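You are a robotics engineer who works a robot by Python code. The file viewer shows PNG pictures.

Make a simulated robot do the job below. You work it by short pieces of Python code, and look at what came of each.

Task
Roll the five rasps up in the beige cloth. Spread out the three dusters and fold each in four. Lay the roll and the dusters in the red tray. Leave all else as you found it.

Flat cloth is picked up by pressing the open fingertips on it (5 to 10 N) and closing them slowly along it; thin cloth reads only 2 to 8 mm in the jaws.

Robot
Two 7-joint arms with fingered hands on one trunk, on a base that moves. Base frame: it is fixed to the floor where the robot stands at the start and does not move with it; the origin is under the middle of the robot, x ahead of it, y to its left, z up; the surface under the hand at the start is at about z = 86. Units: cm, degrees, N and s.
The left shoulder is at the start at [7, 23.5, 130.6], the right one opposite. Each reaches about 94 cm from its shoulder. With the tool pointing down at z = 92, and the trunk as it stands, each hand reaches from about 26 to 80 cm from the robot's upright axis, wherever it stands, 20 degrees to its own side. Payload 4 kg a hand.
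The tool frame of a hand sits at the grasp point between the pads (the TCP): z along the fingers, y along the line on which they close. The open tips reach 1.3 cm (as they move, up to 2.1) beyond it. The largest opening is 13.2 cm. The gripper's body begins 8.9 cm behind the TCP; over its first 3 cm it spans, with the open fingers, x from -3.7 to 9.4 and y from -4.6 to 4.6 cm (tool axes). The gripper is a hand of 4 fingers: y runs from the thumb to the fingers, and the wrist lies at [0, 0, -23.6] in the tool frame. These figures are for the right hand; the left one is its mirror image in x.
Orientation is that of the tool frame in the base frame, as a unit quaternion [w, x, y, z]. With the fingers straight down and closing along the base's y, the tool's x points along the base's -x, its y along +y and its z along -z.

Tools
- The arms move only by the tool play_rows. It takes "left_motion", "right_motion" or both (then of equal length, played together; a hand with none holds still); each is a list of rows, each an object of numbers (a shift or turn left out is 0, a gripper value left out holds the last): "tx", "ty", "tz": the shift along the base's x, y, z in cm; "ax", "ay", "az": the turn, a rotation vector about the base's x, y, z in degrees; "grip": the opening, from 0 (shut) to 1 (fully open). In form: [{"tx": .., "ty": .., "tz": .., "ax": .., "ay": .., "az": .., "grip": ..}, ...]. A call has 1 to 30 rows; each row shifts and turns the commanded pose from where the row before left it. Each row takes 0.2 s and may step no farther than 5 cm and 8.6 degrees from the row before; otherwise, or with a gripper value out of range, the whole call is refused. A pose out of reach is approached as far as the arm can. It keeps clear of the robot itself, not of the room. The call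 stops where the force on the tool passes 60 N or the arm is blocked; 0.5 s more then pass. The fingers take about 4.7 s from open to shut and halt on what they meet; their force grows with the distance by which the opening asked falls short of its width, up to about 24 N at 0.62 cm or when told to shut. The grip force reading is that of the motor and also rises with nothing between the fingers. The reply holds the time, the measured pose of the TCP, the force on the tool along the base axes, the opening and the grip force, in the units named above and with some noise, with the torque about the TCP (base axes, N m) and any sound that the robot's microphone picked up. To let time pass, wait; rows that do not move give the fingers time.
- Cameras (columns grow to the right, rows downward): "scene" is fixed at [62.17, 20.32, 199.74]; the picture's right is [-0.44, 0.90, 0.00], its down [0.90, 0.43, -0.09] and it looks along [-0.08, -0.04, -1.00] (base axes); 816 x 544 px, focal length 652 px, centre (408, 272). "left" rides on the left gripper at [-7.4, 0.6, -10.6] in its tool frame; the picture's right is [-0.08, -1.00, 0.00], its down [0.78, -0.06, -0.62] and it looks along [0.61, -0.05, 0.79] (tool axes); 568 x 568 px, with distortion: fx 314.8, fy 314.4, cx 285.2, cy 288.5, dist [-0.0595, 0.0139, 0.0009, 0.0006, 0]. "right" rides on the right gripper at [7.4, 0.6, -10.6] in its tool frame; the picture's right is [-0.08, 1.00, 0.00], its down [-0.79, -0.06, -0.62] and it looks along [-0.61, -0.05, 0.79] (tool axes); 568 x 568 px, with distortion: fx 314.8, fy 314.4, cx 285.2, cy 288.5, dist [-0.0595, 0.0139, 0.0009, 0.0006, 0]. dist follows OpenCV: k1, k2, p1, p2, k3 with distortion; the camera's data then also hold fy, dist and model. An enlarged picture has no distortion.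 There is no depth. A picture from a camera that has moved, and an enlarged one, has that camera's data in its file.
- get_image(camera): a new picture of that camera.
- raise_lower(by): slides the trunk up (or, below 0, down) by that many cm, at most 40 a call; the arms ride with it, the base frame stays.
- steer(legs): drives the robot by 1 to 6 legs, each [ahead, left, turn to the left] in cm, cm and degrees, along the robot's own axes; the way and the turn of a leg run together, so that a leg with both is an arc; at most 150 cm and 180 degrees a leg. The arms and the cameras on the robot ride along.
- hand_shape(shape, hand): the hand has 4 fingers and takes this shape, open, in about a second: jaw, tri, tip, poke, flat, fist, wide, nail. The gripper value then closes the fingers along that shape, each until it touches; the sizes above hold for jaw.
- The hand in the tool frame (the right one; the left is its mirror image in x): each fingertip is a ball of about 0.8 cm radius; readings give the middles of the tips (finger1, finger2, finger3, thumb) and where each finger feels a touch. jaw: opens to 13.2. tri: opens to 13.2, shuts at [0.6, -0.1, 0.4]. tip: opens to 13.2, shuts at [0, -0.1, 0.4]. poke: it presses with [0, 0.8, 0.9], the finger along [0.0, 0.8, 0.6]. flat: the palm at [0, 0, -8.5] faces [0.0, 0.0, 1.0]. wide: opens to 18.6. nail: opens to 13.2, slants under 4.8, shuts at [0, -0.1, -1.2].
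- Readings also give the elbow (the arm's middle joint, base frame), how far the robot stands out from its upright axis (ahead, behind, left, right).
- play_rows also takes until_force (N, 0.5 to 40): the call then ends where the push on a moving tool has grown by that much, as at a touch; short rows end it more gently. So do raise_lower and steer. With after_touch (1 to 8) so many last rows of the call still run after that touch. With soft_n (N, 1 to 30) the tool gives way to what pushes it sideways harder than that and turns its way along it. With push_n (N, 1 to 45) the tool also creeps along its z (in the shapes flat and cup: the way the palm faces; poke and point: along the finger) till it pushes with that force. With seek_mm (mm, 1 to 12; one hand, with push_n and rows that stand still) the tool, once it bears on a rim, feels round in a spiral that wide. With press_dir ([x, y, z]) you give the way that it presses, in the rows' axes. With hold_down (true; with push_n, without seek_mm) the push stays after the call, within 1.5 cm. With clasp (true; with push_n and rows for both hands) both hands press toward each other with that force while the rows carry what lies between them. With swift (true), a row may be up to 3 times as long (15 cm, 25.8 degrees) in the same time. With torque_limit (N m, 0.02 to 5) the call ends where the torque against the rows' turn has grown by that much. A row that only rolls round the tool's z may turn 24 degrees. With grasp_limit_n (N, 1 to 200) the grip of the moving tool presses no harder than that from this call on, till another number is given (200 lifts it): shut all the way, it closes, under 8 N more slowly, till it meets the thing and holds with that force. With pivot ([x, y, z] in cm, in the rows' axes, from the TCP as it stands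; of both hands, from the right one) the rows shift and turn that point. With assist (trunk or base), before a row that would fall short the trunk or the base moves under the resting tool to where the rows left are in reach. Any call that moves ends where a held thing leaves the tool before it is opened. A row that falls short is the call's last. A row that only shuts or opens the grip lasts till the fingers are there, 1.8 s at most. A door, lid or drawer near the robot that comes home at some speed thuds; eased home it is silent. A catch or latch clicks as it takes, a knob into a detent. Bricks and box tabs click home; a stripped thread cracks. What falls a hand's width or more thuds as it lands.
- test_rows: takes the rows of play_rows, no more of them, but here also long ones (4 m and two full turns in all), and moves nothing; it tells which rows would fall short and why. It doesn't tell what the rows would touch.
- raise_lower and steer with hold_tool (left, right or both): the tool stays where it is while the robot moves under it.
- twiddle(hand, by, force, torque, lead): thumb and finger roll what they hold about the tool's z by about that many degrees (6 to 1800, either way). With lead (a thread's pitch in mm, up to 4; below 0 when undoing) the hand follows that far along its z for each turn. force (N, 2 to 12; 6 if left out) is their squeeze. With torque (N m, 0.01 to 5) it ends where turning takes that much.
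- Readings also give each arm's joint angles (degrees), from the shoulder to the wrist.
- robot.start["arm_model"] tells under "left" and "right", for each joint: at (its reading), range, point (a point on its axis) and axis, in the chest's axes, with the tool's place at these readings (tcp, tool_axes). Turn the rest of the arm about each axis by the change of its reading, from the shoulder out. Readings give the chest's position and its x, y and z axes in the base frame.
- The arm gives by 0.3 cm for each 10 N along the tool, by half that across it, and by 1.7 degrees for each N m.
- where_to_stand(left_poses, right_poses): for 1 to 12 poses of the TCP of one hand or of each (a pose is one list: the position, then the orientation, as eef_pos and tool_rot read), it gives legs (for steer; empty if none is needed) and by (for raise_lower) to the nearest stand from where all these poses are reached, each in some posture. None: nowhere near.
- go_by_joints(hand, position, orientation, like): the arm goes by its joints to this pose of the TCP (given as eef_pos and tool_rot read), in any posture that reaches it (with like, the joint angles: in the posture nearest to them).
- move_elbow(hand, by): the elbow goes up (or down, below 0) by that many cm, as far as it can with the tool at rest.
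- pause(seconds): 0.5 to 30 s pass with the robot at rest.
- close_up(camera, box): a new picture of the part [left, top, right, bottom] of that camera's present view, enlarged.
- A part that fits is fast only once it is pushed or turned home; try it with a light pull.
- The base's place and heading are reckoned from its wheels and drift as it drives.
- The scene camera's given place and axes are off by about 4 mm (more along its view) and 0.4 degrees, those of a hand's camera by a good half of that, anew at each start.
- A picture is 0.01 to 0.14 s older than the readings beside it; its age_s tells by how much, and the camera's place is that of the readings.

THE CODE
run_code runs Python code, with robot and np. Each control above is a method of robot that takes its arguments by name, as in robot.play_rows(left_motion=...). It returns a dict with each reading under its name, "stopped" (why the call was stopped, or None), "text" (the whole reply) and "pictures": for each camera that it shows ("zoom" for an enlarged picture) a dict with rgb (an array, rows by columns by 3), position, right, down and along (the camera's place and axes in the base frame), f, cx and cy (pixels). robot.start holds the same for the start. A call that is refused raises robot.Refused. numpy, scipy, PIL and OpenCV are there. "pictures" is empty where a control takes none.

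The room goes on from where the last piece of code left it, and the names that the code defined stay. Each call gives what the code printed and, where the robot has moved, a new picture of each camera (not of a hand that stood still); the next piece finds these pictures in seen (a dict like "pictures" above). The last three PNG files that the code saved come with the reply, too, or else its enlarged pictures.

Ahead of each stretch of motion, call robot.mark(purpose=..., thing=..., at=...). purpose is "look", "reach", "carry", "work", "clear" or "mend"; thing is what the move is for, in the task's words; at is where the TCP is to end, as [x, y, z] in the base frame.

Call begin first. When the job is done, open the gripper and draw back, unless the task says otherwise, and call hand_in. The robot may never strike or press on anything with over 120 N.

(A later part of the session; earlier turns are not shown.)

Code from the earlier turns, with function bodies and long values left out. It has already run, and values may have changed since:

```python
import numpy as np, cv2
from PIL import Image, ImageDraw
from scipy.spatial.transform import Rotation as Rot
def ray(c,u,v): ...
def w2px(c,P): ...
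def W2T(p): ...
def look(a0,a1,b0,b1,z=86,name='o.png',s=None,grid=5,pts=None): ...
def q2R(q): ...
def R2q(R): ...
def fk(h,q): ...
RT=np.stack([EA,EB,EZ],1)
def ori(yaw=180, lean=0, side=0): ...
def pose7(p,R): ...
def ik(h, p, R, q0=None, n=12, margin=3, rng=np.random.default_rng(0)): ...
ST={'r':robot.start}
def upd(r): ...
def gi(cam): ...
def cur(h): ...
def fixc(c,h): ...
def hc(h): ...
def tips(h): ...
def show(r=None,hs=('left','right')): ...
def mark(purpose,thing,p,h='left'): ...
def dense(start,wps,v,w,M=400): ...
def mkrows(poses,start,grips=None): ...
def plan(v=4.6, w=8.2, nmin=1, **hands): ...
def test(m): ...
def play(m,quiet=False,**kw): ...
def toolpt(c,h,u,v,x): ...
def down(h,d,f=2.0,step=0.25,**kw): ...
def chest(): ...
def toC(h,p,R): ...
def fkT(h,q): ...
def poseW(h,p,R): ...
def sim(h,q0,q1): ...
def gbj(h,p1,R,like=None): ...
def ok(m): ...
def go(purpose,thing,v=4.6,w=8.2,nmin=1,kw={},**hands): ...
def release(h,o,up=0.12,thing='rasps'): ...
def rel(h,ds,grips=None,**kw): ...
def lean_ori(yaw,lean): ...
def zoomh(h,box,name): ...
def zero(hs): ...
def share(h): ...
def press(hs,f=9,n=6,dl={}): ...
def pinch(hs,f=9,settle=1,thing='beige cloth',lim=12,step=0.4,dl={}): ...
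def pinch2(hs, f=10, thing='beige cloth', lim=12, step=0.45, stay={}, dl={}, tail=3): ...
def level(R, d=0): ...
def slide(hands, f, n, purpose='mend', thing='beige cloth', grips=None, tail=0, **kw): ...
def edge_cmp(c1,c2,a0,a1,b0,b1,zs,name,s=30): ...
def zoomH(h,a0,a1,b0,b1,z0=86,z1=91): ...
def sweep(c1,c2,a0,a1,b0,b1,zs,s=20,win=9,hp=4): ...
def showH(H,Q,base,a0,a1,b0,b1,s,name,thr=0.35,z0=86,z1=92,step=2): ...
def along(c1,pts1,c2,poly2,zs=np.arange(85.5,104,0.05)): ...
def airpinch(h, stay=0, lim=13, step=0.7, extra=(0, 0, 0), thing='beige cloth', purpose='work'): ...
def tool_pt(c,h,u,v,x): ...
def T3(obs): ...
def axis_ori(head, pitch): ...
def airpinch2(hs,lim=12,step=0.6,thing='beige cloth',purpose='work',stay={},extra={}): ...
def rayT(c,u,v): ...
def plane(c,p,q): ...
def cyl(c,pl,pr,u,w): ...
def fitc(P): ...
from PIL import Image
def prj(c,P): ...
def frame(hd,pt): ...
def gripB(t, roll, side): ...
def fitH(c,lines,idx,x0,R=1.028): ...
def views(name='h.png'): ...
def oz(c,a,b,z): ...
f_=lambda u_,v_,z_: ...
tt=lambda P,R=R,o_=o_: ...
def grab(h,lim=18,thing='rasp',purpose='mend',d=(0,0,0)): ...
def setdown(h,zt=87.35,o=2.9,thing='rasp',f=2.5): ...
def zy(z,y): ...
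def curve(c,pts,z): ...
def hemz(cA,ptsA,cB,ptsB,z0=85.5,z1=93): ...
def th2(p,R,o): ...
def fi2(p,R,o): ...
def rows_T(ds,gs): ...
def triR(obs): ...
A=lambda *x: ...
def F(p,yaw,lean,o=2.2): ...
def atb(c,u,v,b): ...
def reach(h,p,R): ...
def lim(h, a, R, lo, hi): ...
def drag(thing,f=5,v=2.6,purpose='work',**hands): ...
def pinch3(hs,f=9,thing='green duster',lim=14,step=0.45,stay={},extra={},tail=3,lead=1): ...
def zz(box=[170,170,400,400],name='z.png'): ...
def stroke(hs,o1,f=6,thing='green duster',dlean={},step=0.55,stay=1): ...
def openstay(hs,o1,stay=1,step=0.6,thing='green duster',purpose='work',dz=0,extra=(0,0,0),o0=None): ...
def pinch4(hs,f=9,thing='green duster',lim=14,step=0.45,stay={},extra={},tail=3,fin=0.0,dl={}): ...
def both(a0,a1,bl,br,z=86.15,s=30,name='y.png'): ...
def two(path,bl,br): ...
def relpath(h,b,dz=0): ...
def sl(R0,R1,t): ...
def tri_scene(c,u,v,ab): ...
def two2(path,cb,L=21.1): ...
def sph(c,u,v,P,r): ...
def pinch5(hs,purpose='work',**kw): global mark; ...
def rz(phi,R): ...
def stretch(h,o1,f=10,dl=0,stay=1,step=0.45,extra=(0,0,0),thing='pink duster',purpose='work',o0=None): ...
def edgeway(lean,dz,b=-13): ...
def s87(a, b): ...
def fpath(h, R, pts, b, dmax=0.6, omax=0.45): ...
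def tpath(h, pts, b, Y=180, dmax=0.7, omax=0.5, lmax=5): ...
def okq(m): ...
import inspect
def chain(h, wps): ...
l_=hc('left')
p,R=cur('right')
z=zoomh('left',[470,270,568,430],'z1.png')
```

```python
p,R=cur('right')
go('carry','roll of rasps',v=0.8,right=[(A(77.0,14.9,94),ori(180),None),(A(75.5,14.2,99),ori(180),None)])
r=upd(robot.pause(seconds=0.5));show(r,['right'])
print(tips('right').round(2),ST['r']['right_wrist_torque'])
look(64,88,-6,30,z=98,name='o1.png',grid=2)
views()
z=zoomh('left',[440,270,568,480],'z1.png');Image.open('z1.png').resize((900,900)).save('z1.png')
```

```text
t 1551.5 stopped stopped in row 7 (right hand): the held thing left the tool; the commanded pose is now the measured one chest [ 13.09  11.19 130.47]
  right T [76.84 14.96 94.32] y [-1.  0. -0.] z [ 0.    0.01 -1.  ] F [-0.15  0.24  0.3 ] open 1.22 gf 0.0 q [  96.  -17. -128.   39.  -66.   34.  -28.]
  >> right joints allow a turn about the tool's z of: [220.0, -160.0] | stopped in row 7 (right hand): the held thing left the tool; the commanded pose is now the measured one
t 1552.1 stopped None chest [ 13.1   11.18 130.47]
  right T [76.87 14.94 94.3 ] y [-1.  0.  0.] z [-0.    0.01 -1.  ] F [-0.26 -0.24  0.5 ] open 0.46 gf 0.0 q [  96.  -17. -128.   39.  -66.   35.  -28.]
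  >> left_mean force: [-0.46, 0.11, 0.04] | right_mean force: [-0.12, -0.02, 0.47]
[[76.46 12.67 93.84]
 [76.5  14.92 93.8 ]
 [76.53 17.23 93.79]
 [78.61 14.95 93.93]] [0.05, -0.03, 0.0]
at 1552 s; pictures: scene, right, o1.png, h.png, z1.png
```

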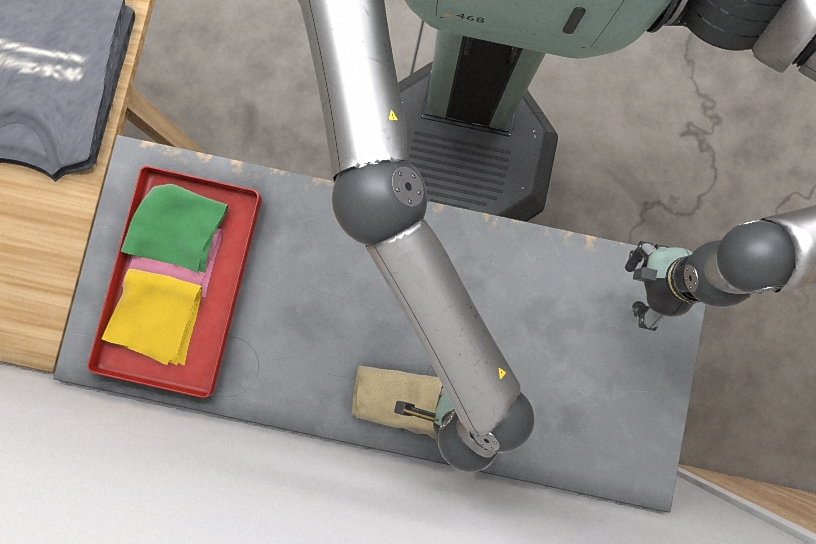

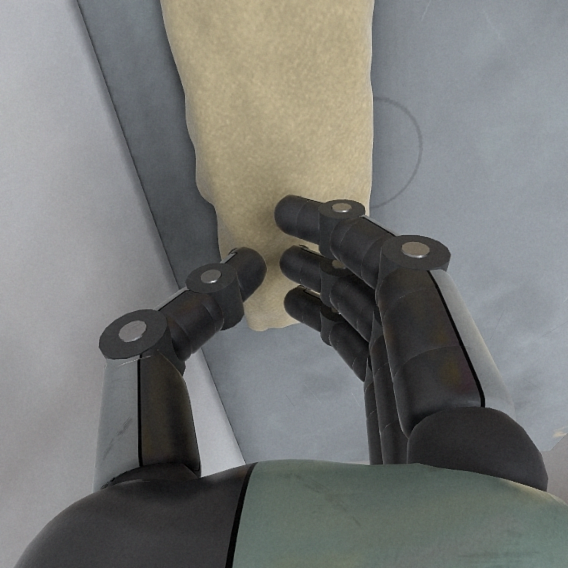

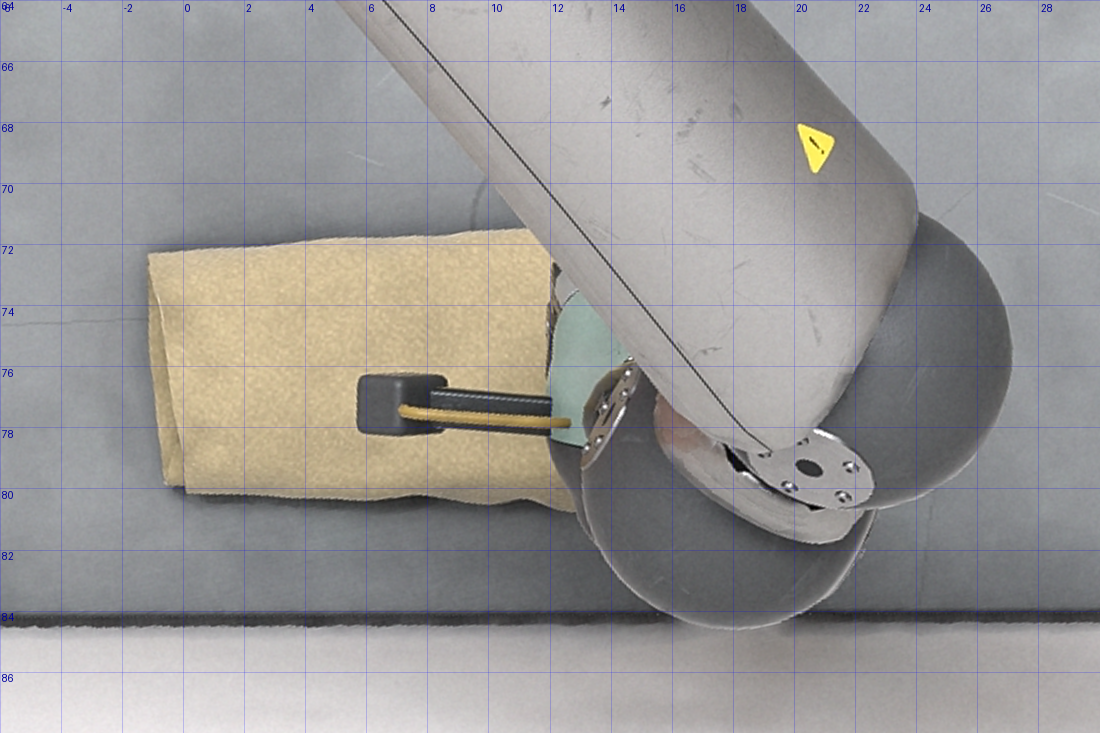

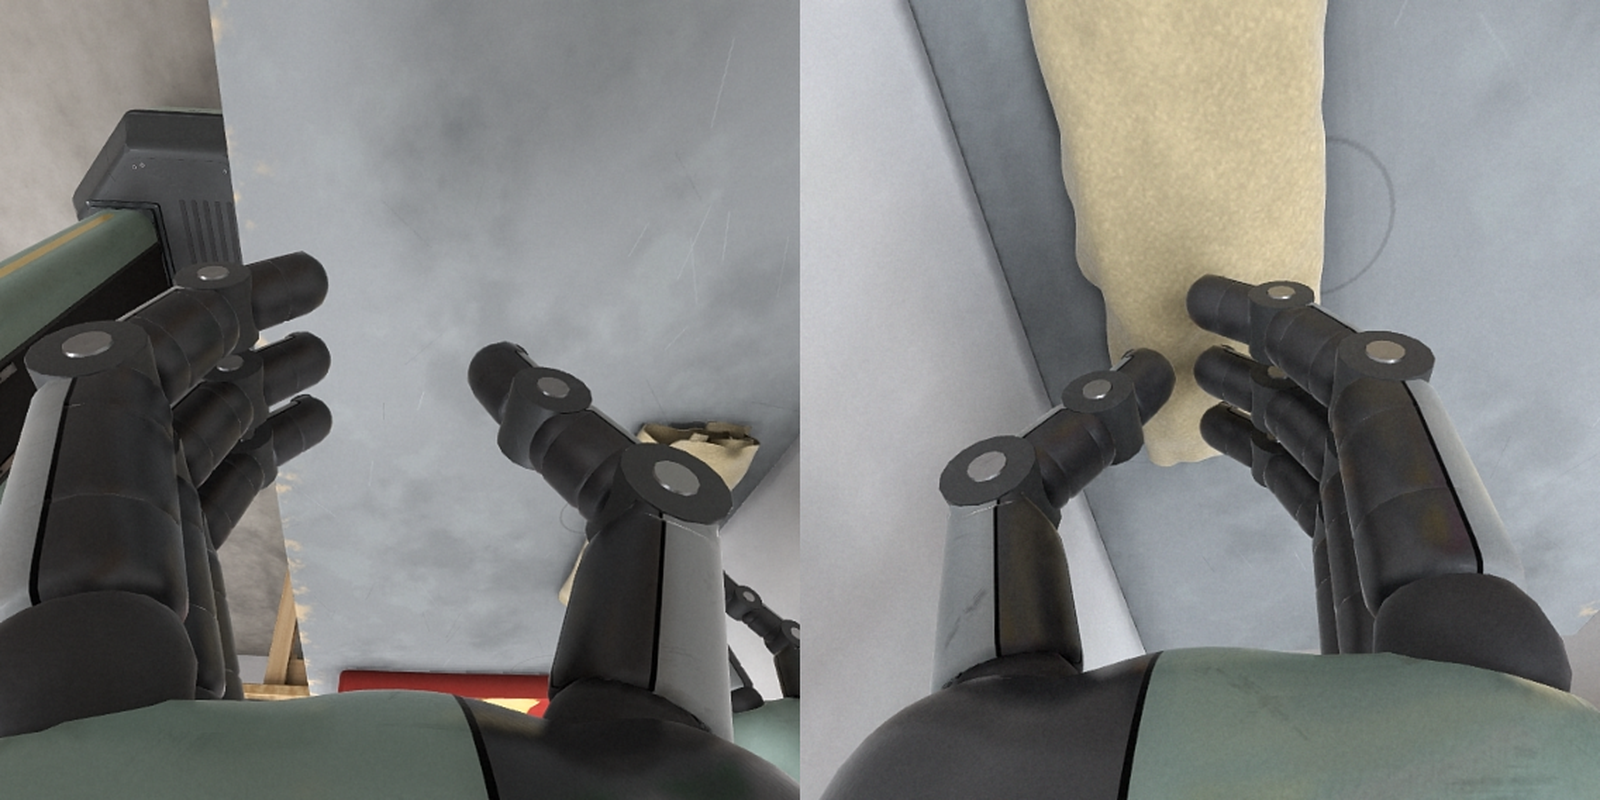

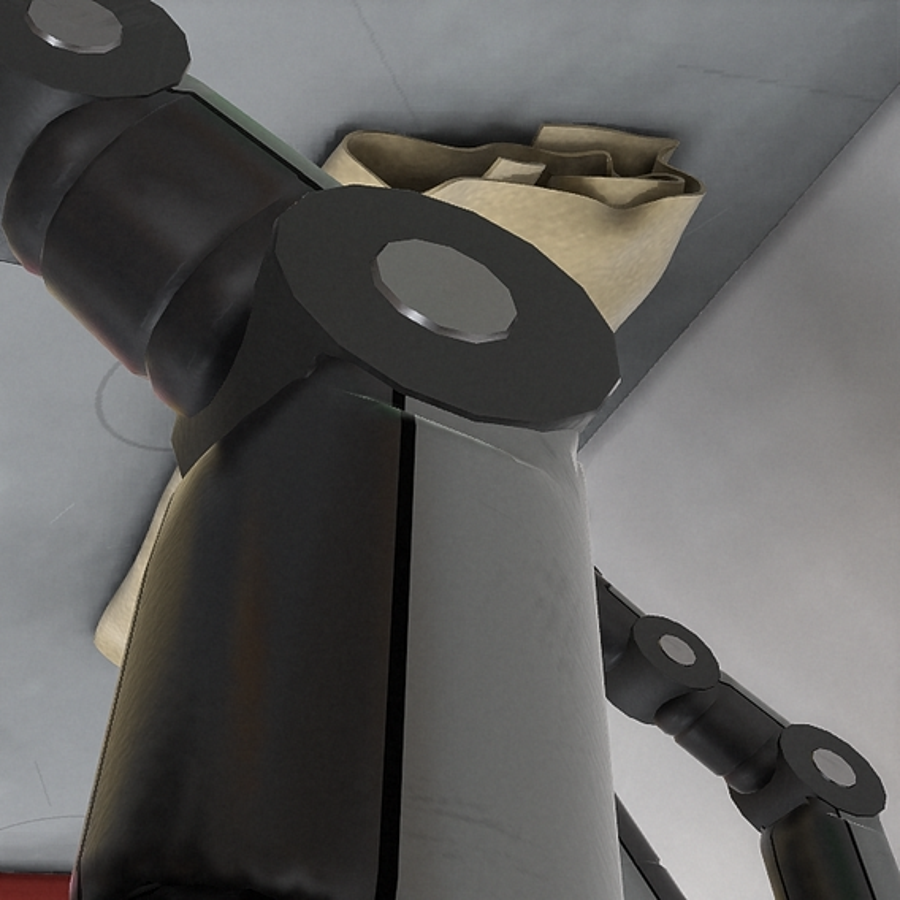

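```python
print(robot.start['pictures'].keys())
c=robot.start['pictures']['scene']
Image.fromarray(c['rgb']).resize((1632,1088),Image.LANCZOS).save('s0.png')
import glob,os
print(sorted([(int(os.path.getmtime(f)),f) for f in glob.glob('*.png')])[:60])
look(64,88,-6,30,z=88,name='o1.png',grid=2)
```

```text
dict_keys(['scene', 'right', 'left'])
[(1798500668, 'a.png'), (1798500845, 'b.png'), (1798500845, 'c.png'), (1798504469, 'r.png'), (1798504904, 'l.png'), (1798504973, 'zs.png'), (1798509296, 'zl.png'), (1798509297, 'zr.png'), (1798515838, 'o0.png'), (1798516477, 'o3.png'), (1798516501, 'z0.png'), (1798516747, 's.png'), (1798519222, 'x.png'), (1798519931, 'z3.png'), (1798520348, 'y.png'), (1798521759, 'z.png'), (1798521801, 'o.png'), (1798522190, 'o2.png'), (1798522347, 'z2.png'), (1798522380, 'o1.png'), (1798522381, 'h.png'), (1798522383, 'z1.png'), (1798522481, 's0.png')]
at 1552 s; pictures: s0.png, o1.png
```

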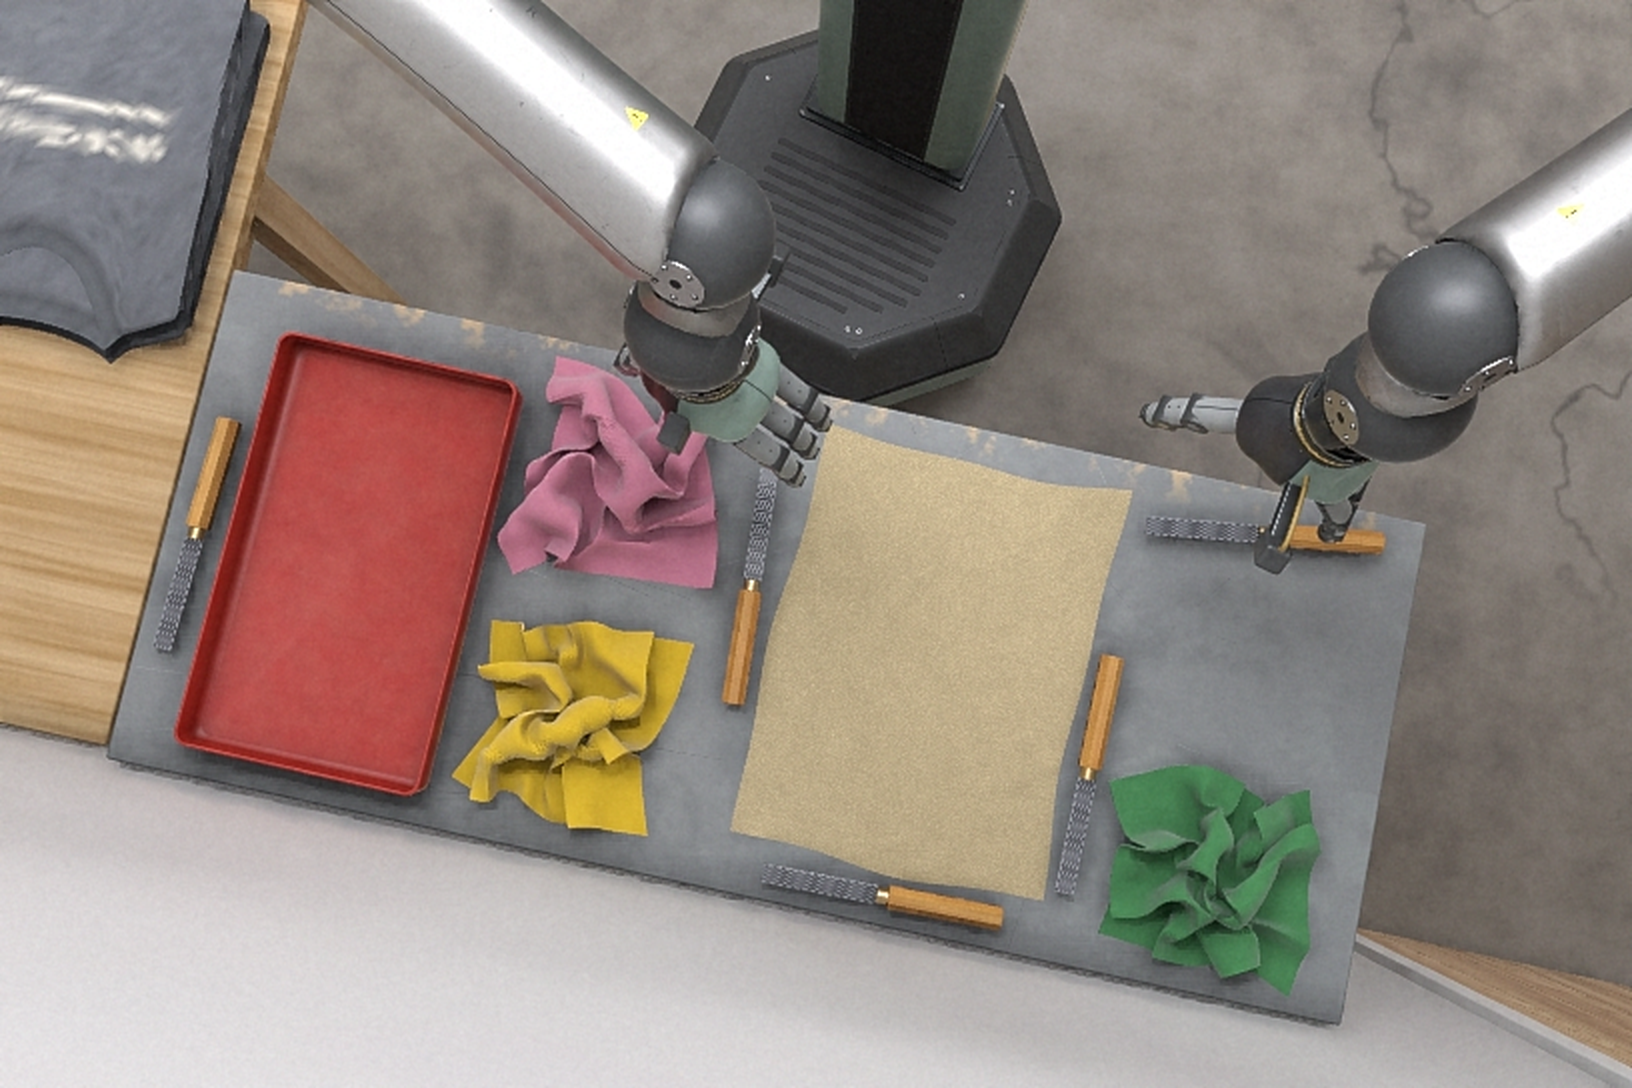

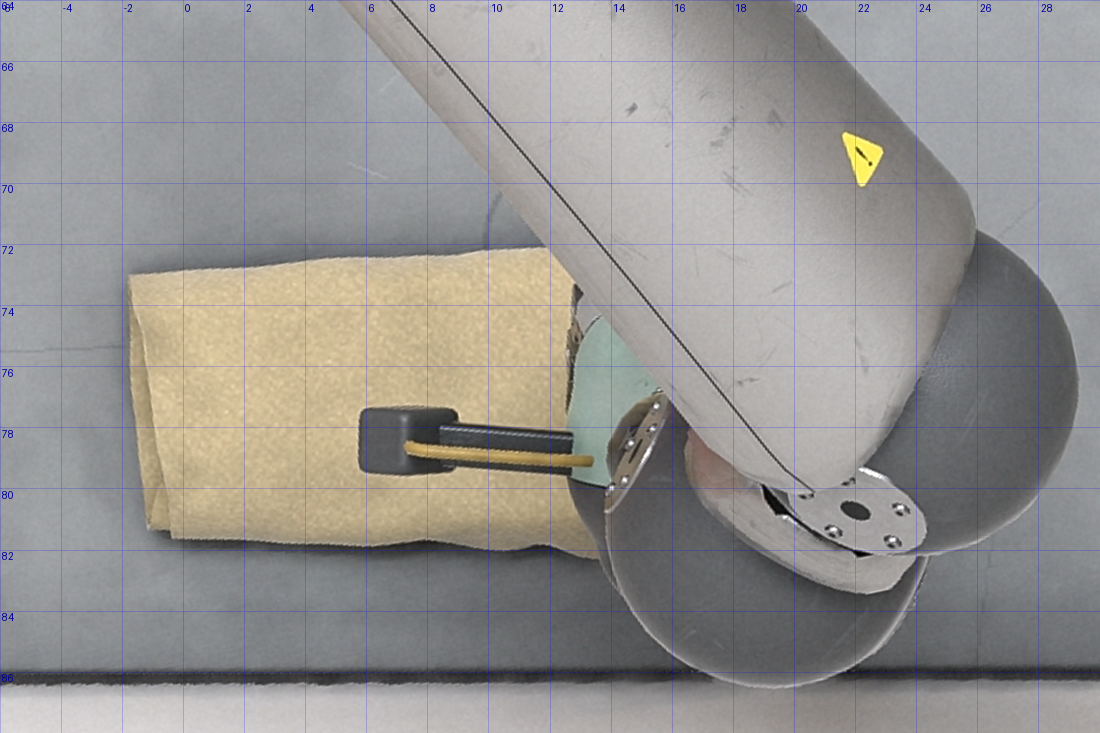

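```python
K=np.array([[314.8,0,285.2],[0,314.4,288.5],[0,0,1]]);Dd=np.array([-0.0595,0.0139,0.0009,0.0006,0])
def tp(u,v,x):
    n=cv2.undistortPoints(np.array([[[u,v]]],float),K,Dd)[0,0]
    d=np.array([-0.61,-0.05,0.79])+n[0]*np.array([-0.08,1,0])+n[1]*np.array([-0.79,-0.06,-0.62])
    o=np.array([7.4,0.6,-10.6]);return (o+d*(x-o[0])/d[0]).round(1)[1:]
for name,P_ in dict(o05=[(292,212),(342,208),(412,250),(247,263),(210,275),(127,330)],o52=[(368,208),(422,206),(494,257),(213,270),(178,279),(104,341)],o86=[(413,206),(464,207),(523,263),(173,270),(145,283),(84,349)]).items():
    print(name,[tp(*P_[0],2.3),tp(*P_[1],3.2),tp(*P_[2],3.3),tp(*P_[3],0),tp(*P_[4],0.95),tp(*P_[5],1.1)])
```

```text
o05 [array([0.4, 0.9]), array([ 2.1, -1.1]), array([ 3.3, -4.1]), array([-1.7,  1. ]), array([-2.7, -1.1]), array([-4.7, -4. ])]
o52 [array([3.4, 0.7]), array([ 4.5, -1.4]), array([ 5.1, -4.6]), array([-3.2,  0.6]), array([-3.9, -1.3]), array([-5.3, -4.4])]
o86 [array([5. , 0.7]), array([ 5.7, -1.6]), array([ 5.6, -4.9]), array([-5. ,  0.9]), array([-5.2, -1.4]), array([-5.7, -4.7])]
at 1552 s; pictures: none, as the robot has not moved
```

```python
Rr0=ori(180,0,28);Rl0=ori(180,0,-28)
wr=[(A(76.8,11,97),ori(180,0,5),10),(A(76.8,-1,96),ori(180,0,20),11),(A(77,-6,92),Rr0,11)]
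wl=[(A(64,36,100),ori(180,0,-10),11),(A(76.5,32,94),ori(180,0,-24),11),(A(77,30.5,92),Rl0,11)]
m=plan(v=3.5,w=6,right=wr,left=wl);print(okq(m))
if okq(m) is True:
    mark('mend','roll of rasps',wr[-1][0],'right');play(m,grasp_limit_n=13)
    l_,r_=views()
    look(66,88,-6,30,z=88,name='o1.png',grid=2)
```

```text
True
t 1555.5 stopped None chest [ 13.2   10.94 130.42]
  right T [77.01 -5.9  92.05] y [-1.  0. -0.] z [ 0.    0.47 -0.88] F [-0.75 -0.54  1.  ] open 10.98 gf 0.1 q [  92.   33. -114.   72.  -48.   29.  -43.]
  left T [76.99 30.35 91.98] y [-1. -0.  0.] z [ 0.   -0.47 -0.88] F [-0.73  0.38 -0.2 ] open 11.07 gf 0.1 q [  92.   38. -115.   70.  -51.   32.  -50.]
  >> left joints allow a turn about the tool's z of: [140.0, -240.0] | right joints allow a turn about the tool's z of: [240.0, -150.0]
at 1556 s; pictures: scene, right, left, h.png, o1.png
```

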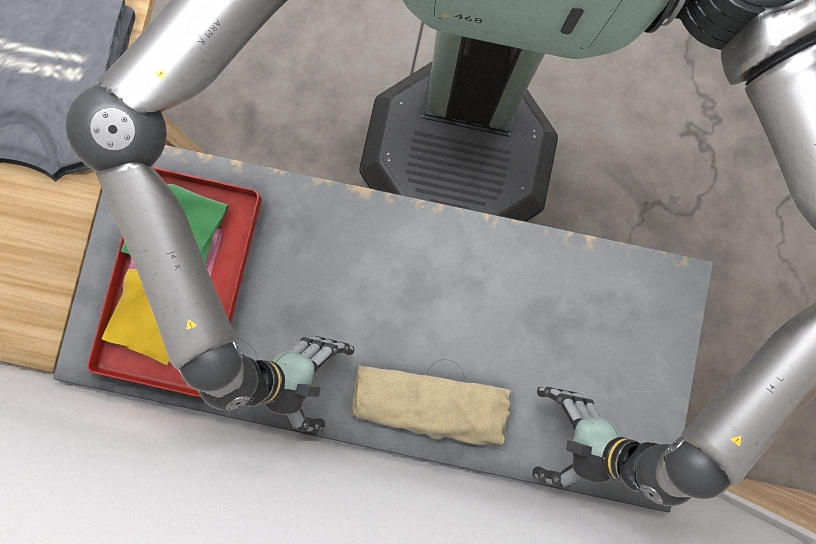

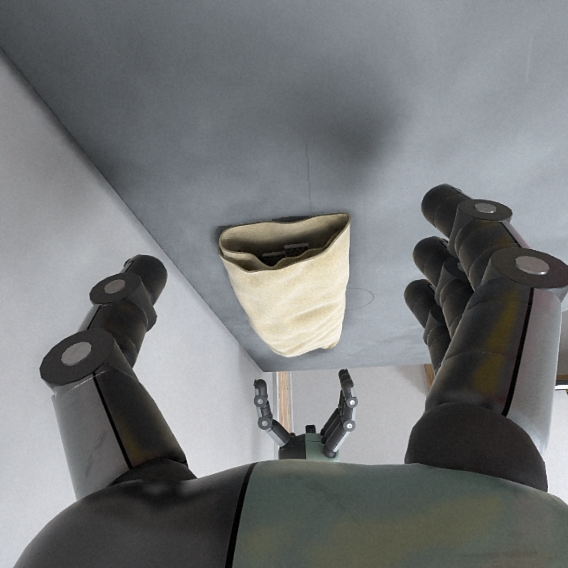

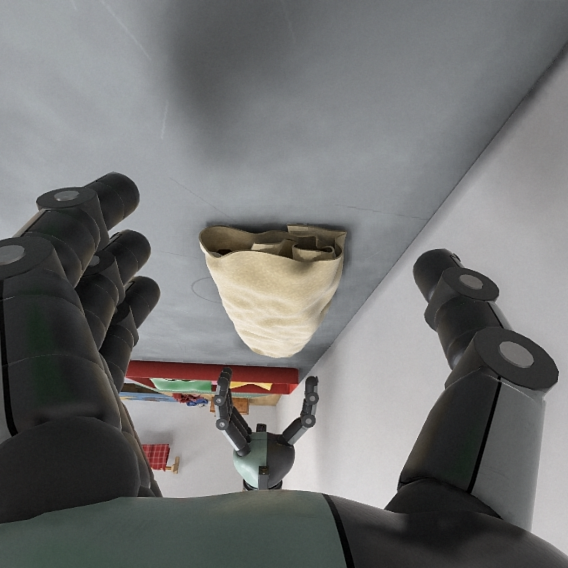

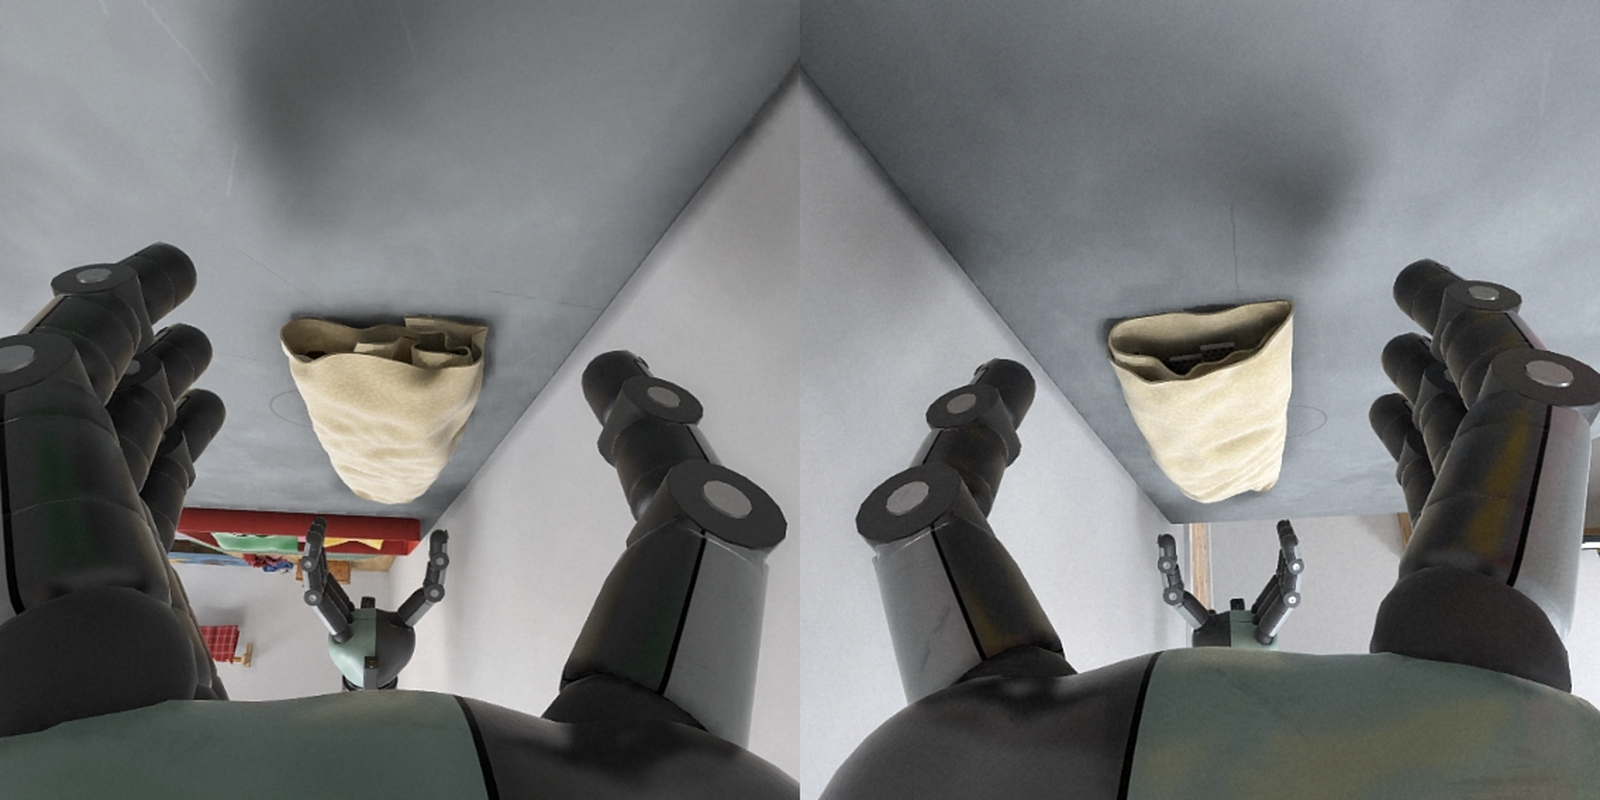

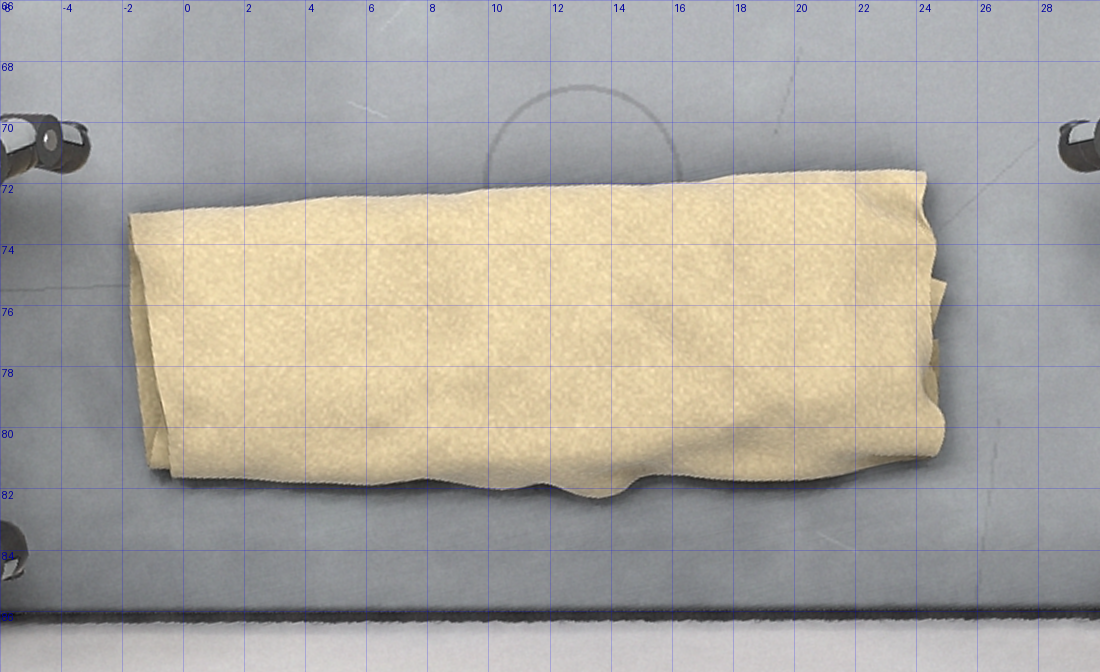

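```python
zl=zoomh('left',[190,175,360,345],'z1.png');zr=zoomh('right',[200,165,370,335],'z2.png')
def enh(n):
    im=np.array(Image.open(n).convert('RGB')).astype(float)/255
    Image.fromarray((im**0.6*255).astype(np.uint8)).rotate(180).resize((1100,1100),Image.LANCZOS).save(n)
enh('z1.png');enh('z2.png')
```

```text
at 1556 s; pictures: z1.png, z2.png
```

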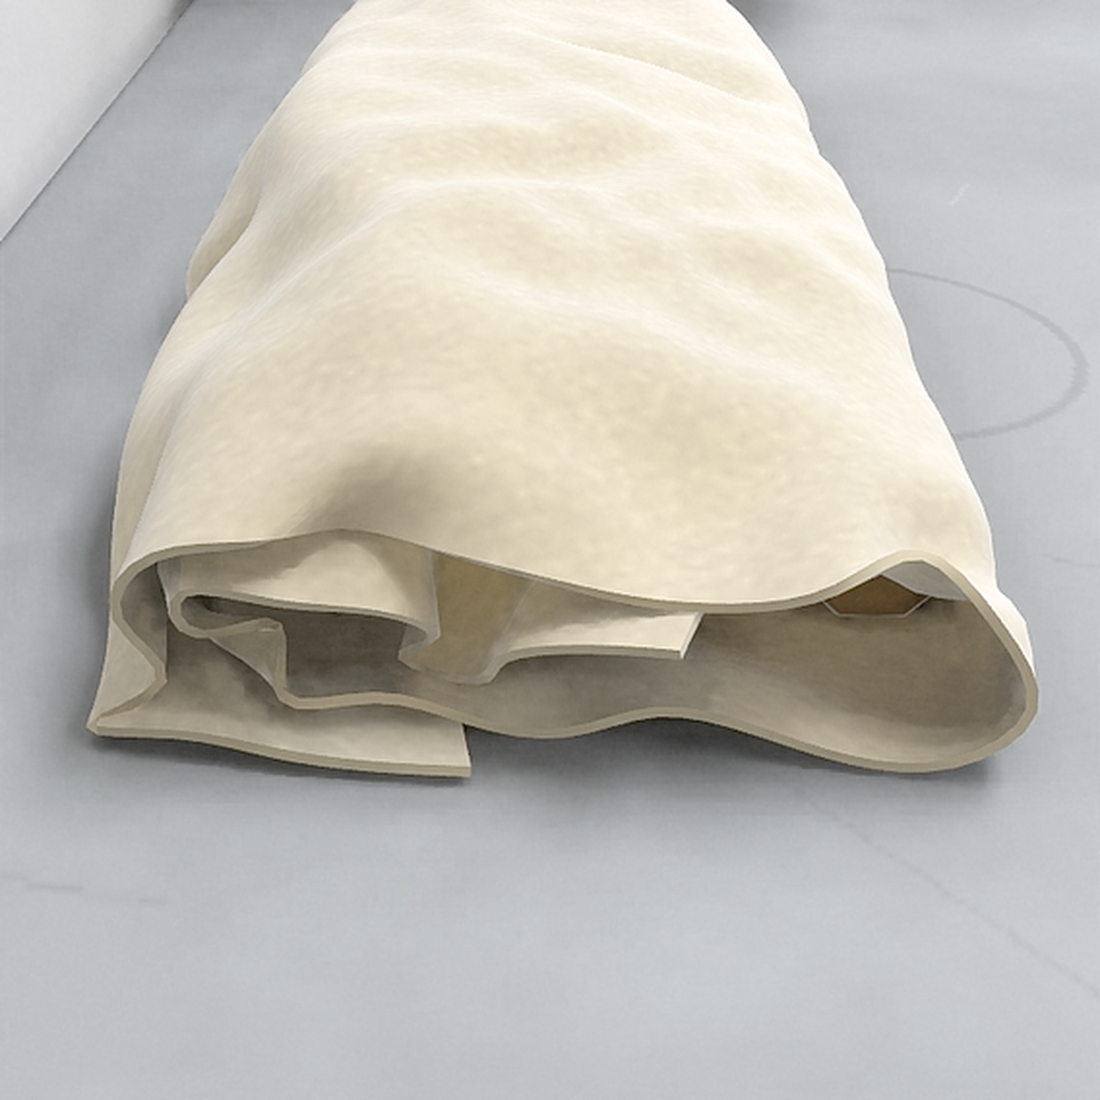

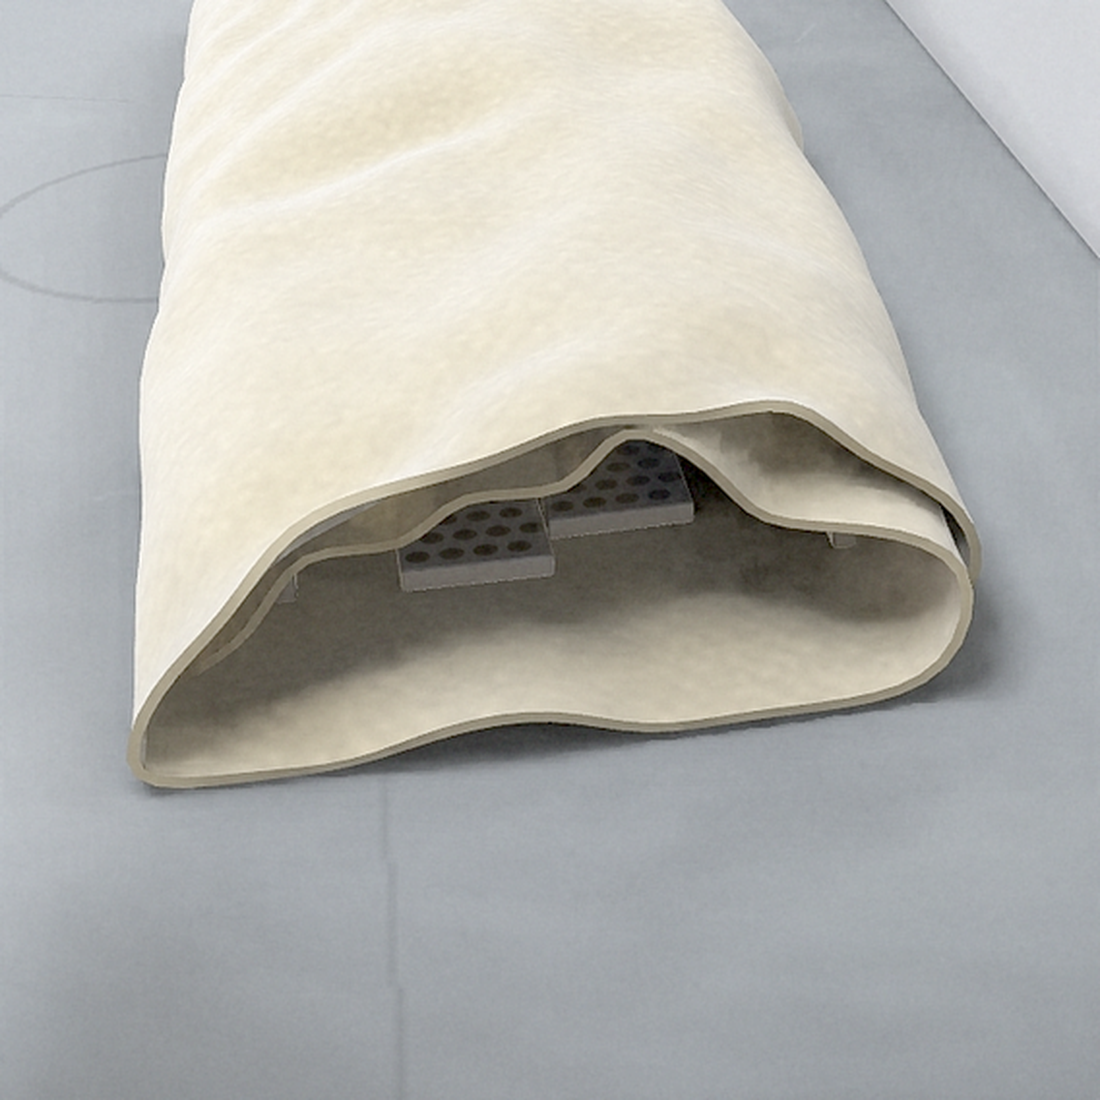

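```python
def zp(c,u,v,z):
    # u,v in the rotated 1100 px picture
    k=c['rgb'].shape[0]/1100;o,d=ray(c,(1100-u)*k,(1100-v)*k);o=W2T(o);d=RT.T@d;return (o+d*(z-o[2])/d[2]).round(1)
for z in (87.2,87.6,88.0):
    print(z,[zp(zr,u,v,z)[:2].tolist() for u,v in [(285,595),(403,580),(552,566),(692,512),(840,543)]], zp(zl,875,612,z-0.8)[:2])
print('mouth',zp(zr,400,760,86.2),zp(zr,800,712,86.2),zp(zl,900,770,86.2),zp(zl,460,770,86.2))
def chain2(**W):
    m={}
    for h,wps in W.items():
        p,R=cur(h);rows=[]
        for q,Q in wps:
            d=RT@(np.array(q)-p);a=RT@np.degrees(Rot.from_matrix(Q@R.T).as_rotvec())
            rows.append(dict(tx=d[0],ty=d[1],tz=d[2],ax=a[0],ay=a[1],az=a[2]));p,R=np.array(q,float),Q
        m[h+'_motion']=rows
    return robot.test_rows(**m)['text'].split('\n')[0:2]
for sr_,sl_,bl in [(10,-6,20.3),(14,-8,20.3),(18,-6,20.3),(20,-10,20.3),(24,0,20.3),(26,-12,20.3)]:
    t=chain2(right=[(A(77,5,95),ori(180,0,sr_)),(A(77,13.3,93),ori(180,0,sr_)),(A(77,13.3,88),ori(180,0,sr_)),(A(77,13.3,88),ori(180,0,sr_))],
             left=[(A(77,25,95),ori(180,0,sl_)),(A(77,bl,93),ori(180,0,sl_)),(A(77,bl,87.7),ori(180,0,sl_)),(A(77,bl-0.4,92),ori(180,0,sl_))])
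    print(sr_,sl_,bl,[x[:200] for x in t])
```

```text
87.2 [[74.6, -0.3], [75.8, -0.2], [77.3, -0.1], [78.8, 0.8], [80.3, 0.0]] [73.  22.2]
87.6 [[74.7, -0.9], [75.8, -0.8], [77.3, -0.7], [78.8, 0.1], [80.1, -0.6]] [73.1 22.9]
88.0 [[74.8, -1.6], [75.8, -1.5], [77.2, -1.4], [78.7, -0.6], [80.0, -1.3]] [73.2 23.6]
mouth [75.7 -1.8 86.2] [79.6 -1.4 86.2] [73.  24.9 86.2] [77.3 25.4 86.2]
10 -6 20.3 ['every row is in reach', 'left fingertips at the last pose, as now bent (base frame): [[62.5, 39.4, 91.2], [63.1, 37.2, 91.4], [63.7, 34.9, 91.7], [75.4, 40.1, 91.6]]']
14 -8 20.3 ['every row is in reach', 'left fingertips at the last pose, as now bent (base frame): [[62.5, 39.3, 91.1], [63.1, 37.1, 91.4], [63.7, 34.9, 91.7], [75.4, 40.1, 91.6]]']
18 -6 20.3 ['every row is in reach', 'left fingertips at the last pose, as now bent (base frame): [[62.5, 39.4, 91.2], [63.1, 37.2, 91.4], [63.7, 34.9, 91.7], [75.4, 40.1, 91.6]]']
20 -10 20.3 ['every row is in reach', 'left fingertips at the last pose, as now bent (base frame): [[62.5, 39.3, 91.0], [63.1, 37.1, 91.4], [63.7, 34.9, 91.8], [75.4, 40.1, 91.6]]']
24 0 20.3 ['every row is in reach', 'left fingertips at the last pose, as now bent (base frame): [[62.5, 39.4, 91.4], [63.1, 37.2, 91.4], [63.6, 35.0, 91.4], [75.4, 40.2, 91.6]]']
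26 -12 20.3 ['every row is in reach', 'left fingertips at the last pose, as now bent (base frame): [[62.5, 39.3, 90.9], [63.1, 37.1, 91.4], [63.7, 34.9, 91.9], [75.4, 40.1, 91.6]]']
at 1556 s; pictures: scene
```

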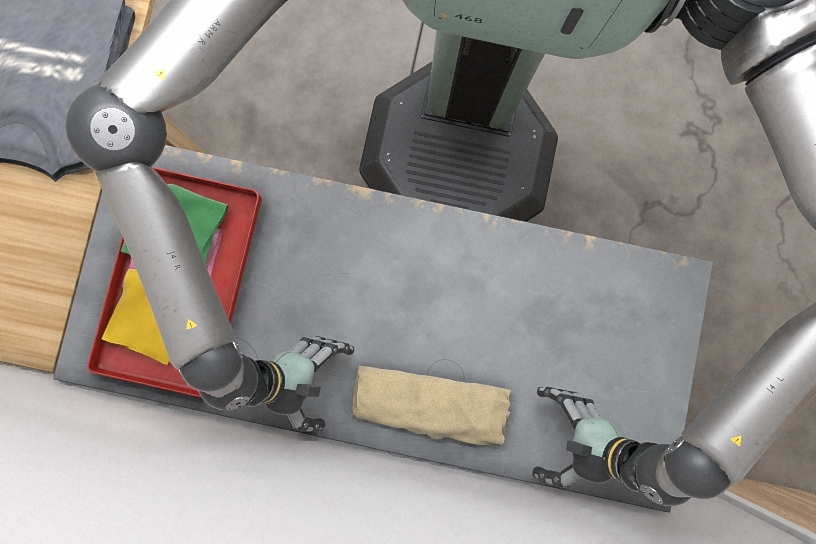

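```python
c=zoomh('scene',[525,360,765,540],'z1.png')
p,R=cur('left');
# resample onto the hand's x-z plane (tool y=0)
s=22;xs=np.arange(-14,14,1/s);zs_=np.arange(-42,4,1/s)
X,Z=np.meshgrid(xs,zs_);P=p+X.reshape(-1,1)*R[:,0]+Z.reshape(-1,1)*R[:,2]
uv=w2px(c,P@RT.T).astype(np.float32)
im=Image.fromarray(cv2.remap(c['rgb'],uv[:,0].reshape(X.shape),uv[:,1].reshape(X.shape),cv2.INTER_CUBIC));d=ImageDraw.Draw(im,'RGBA')
for x in range(-14,14,2): d.line([((x+14)*s,0),((x+14)*s,im.height)],fill=(0,0,255,60));d.text(((x+14)*s+2,2),str(x),fill=(255,0,0,255))
for z in range(-42,4,2): d.line([(0,(z+42)*s),(im.width,(z+42)*s)],fill=(0,0,255,60));d.text((2,(z+42)*s),str(z),fill=(255,0,0,255))
im.save('z2.png')
```

```text
at 1556 s; pictures: z1.png, z2.png
```

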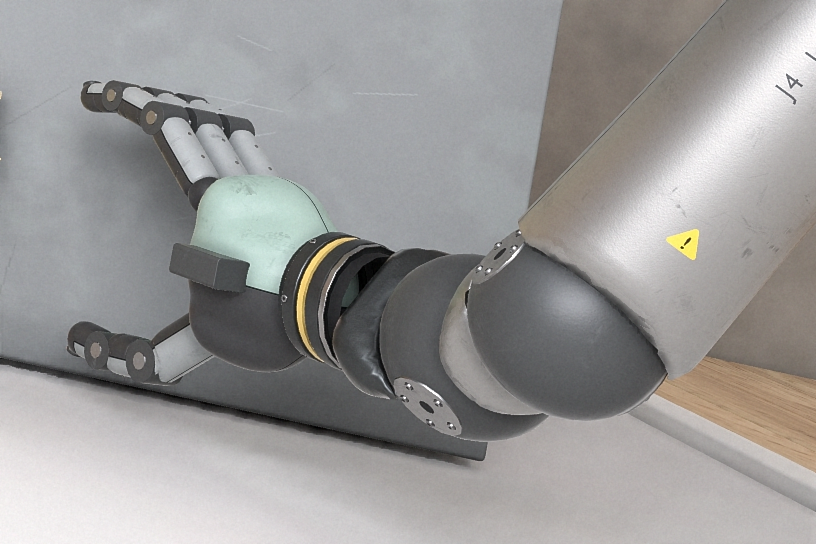

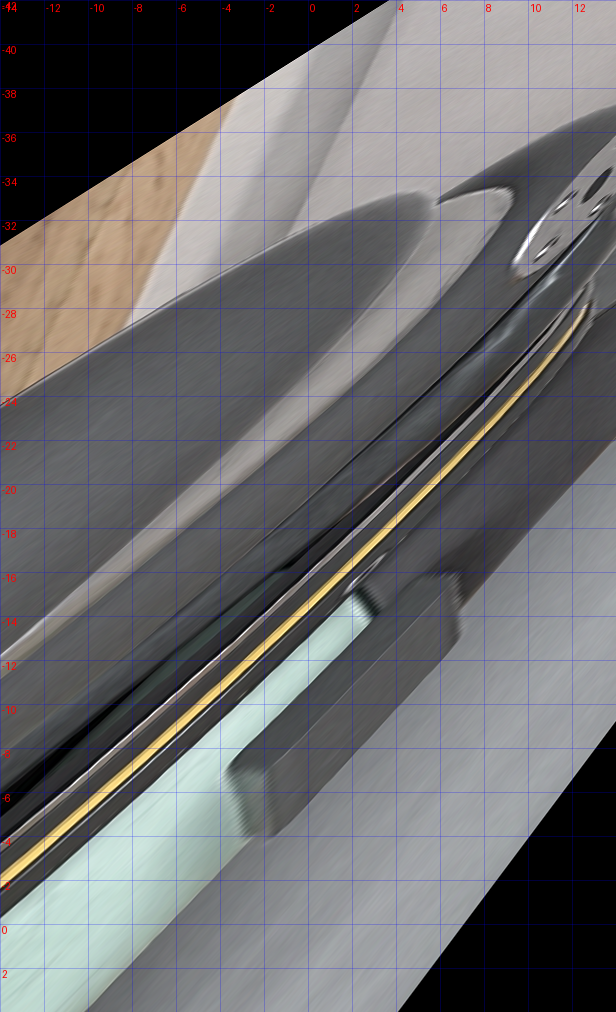

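```python
Rr1=ori(180,0,24);Rl1=ori(180,0,-5)
wr=[(A(77.1,4,92),Rr1,11.7),(A(77.1,8.5,88.7),Rr1,11.7)]
wl=[(A(76.7,21.5,91.8),ori(180,0,-8),11.6),(A(76.7,20.0,87.7),Rl1,11.6)]
m=plan(v=2.0,w=5,right=wr,left=wl);print(okq(m))
if okq(m) is True:
    mark('mend','roll of rasps',wl[-1][0],'left');play(m,until_force=6)
    print(tips('left').round(2),tips('right').round(2))
    l_,r_=views()
    look(66,88,-6,30,z=88,name='o1.png',grid=2)
```

```text
True
t 1562.2 stopped None chest [ 13.24  10.93 130.42]
  right T [77.17  8.51 88.67] y [-1.   -0.    0.01] z [-0.01  0.41 -0.91] F [ 0.03 -0.73  0.6 ] open 11.58 gf 0.1 q [  87.   14. -112.   63.  -49.   22.  -34.]
  left T [76.7  19.95 87.77] y [-1.  0.  0.] z [-0.   -0.09 -1.  ] F [-0.37  0.19 -0.5 ] open 11.59 gf 0.1 q [  92.   13. -118.   64.  -61.   16.  -36.]
  >> left joints allow a turn about the tool's z of: [150.0, -220.0] | right joints allow a turn about the tool's z of: [240.0, -160.0]
[[70.09 22.26 87.  ]
 [70.02 19.9  87.13]
 [70.13 17.63 87.45]
 [83.51 19.9  87.35]] [[70.47  6.61 87.26]
 [70.6   8.66 88.23]
 [70.52 10.79 89.18]
 [84.13  8.65 88.39]]
at 1562 s; pictures: scene, right, left, h.png, o1.png
```

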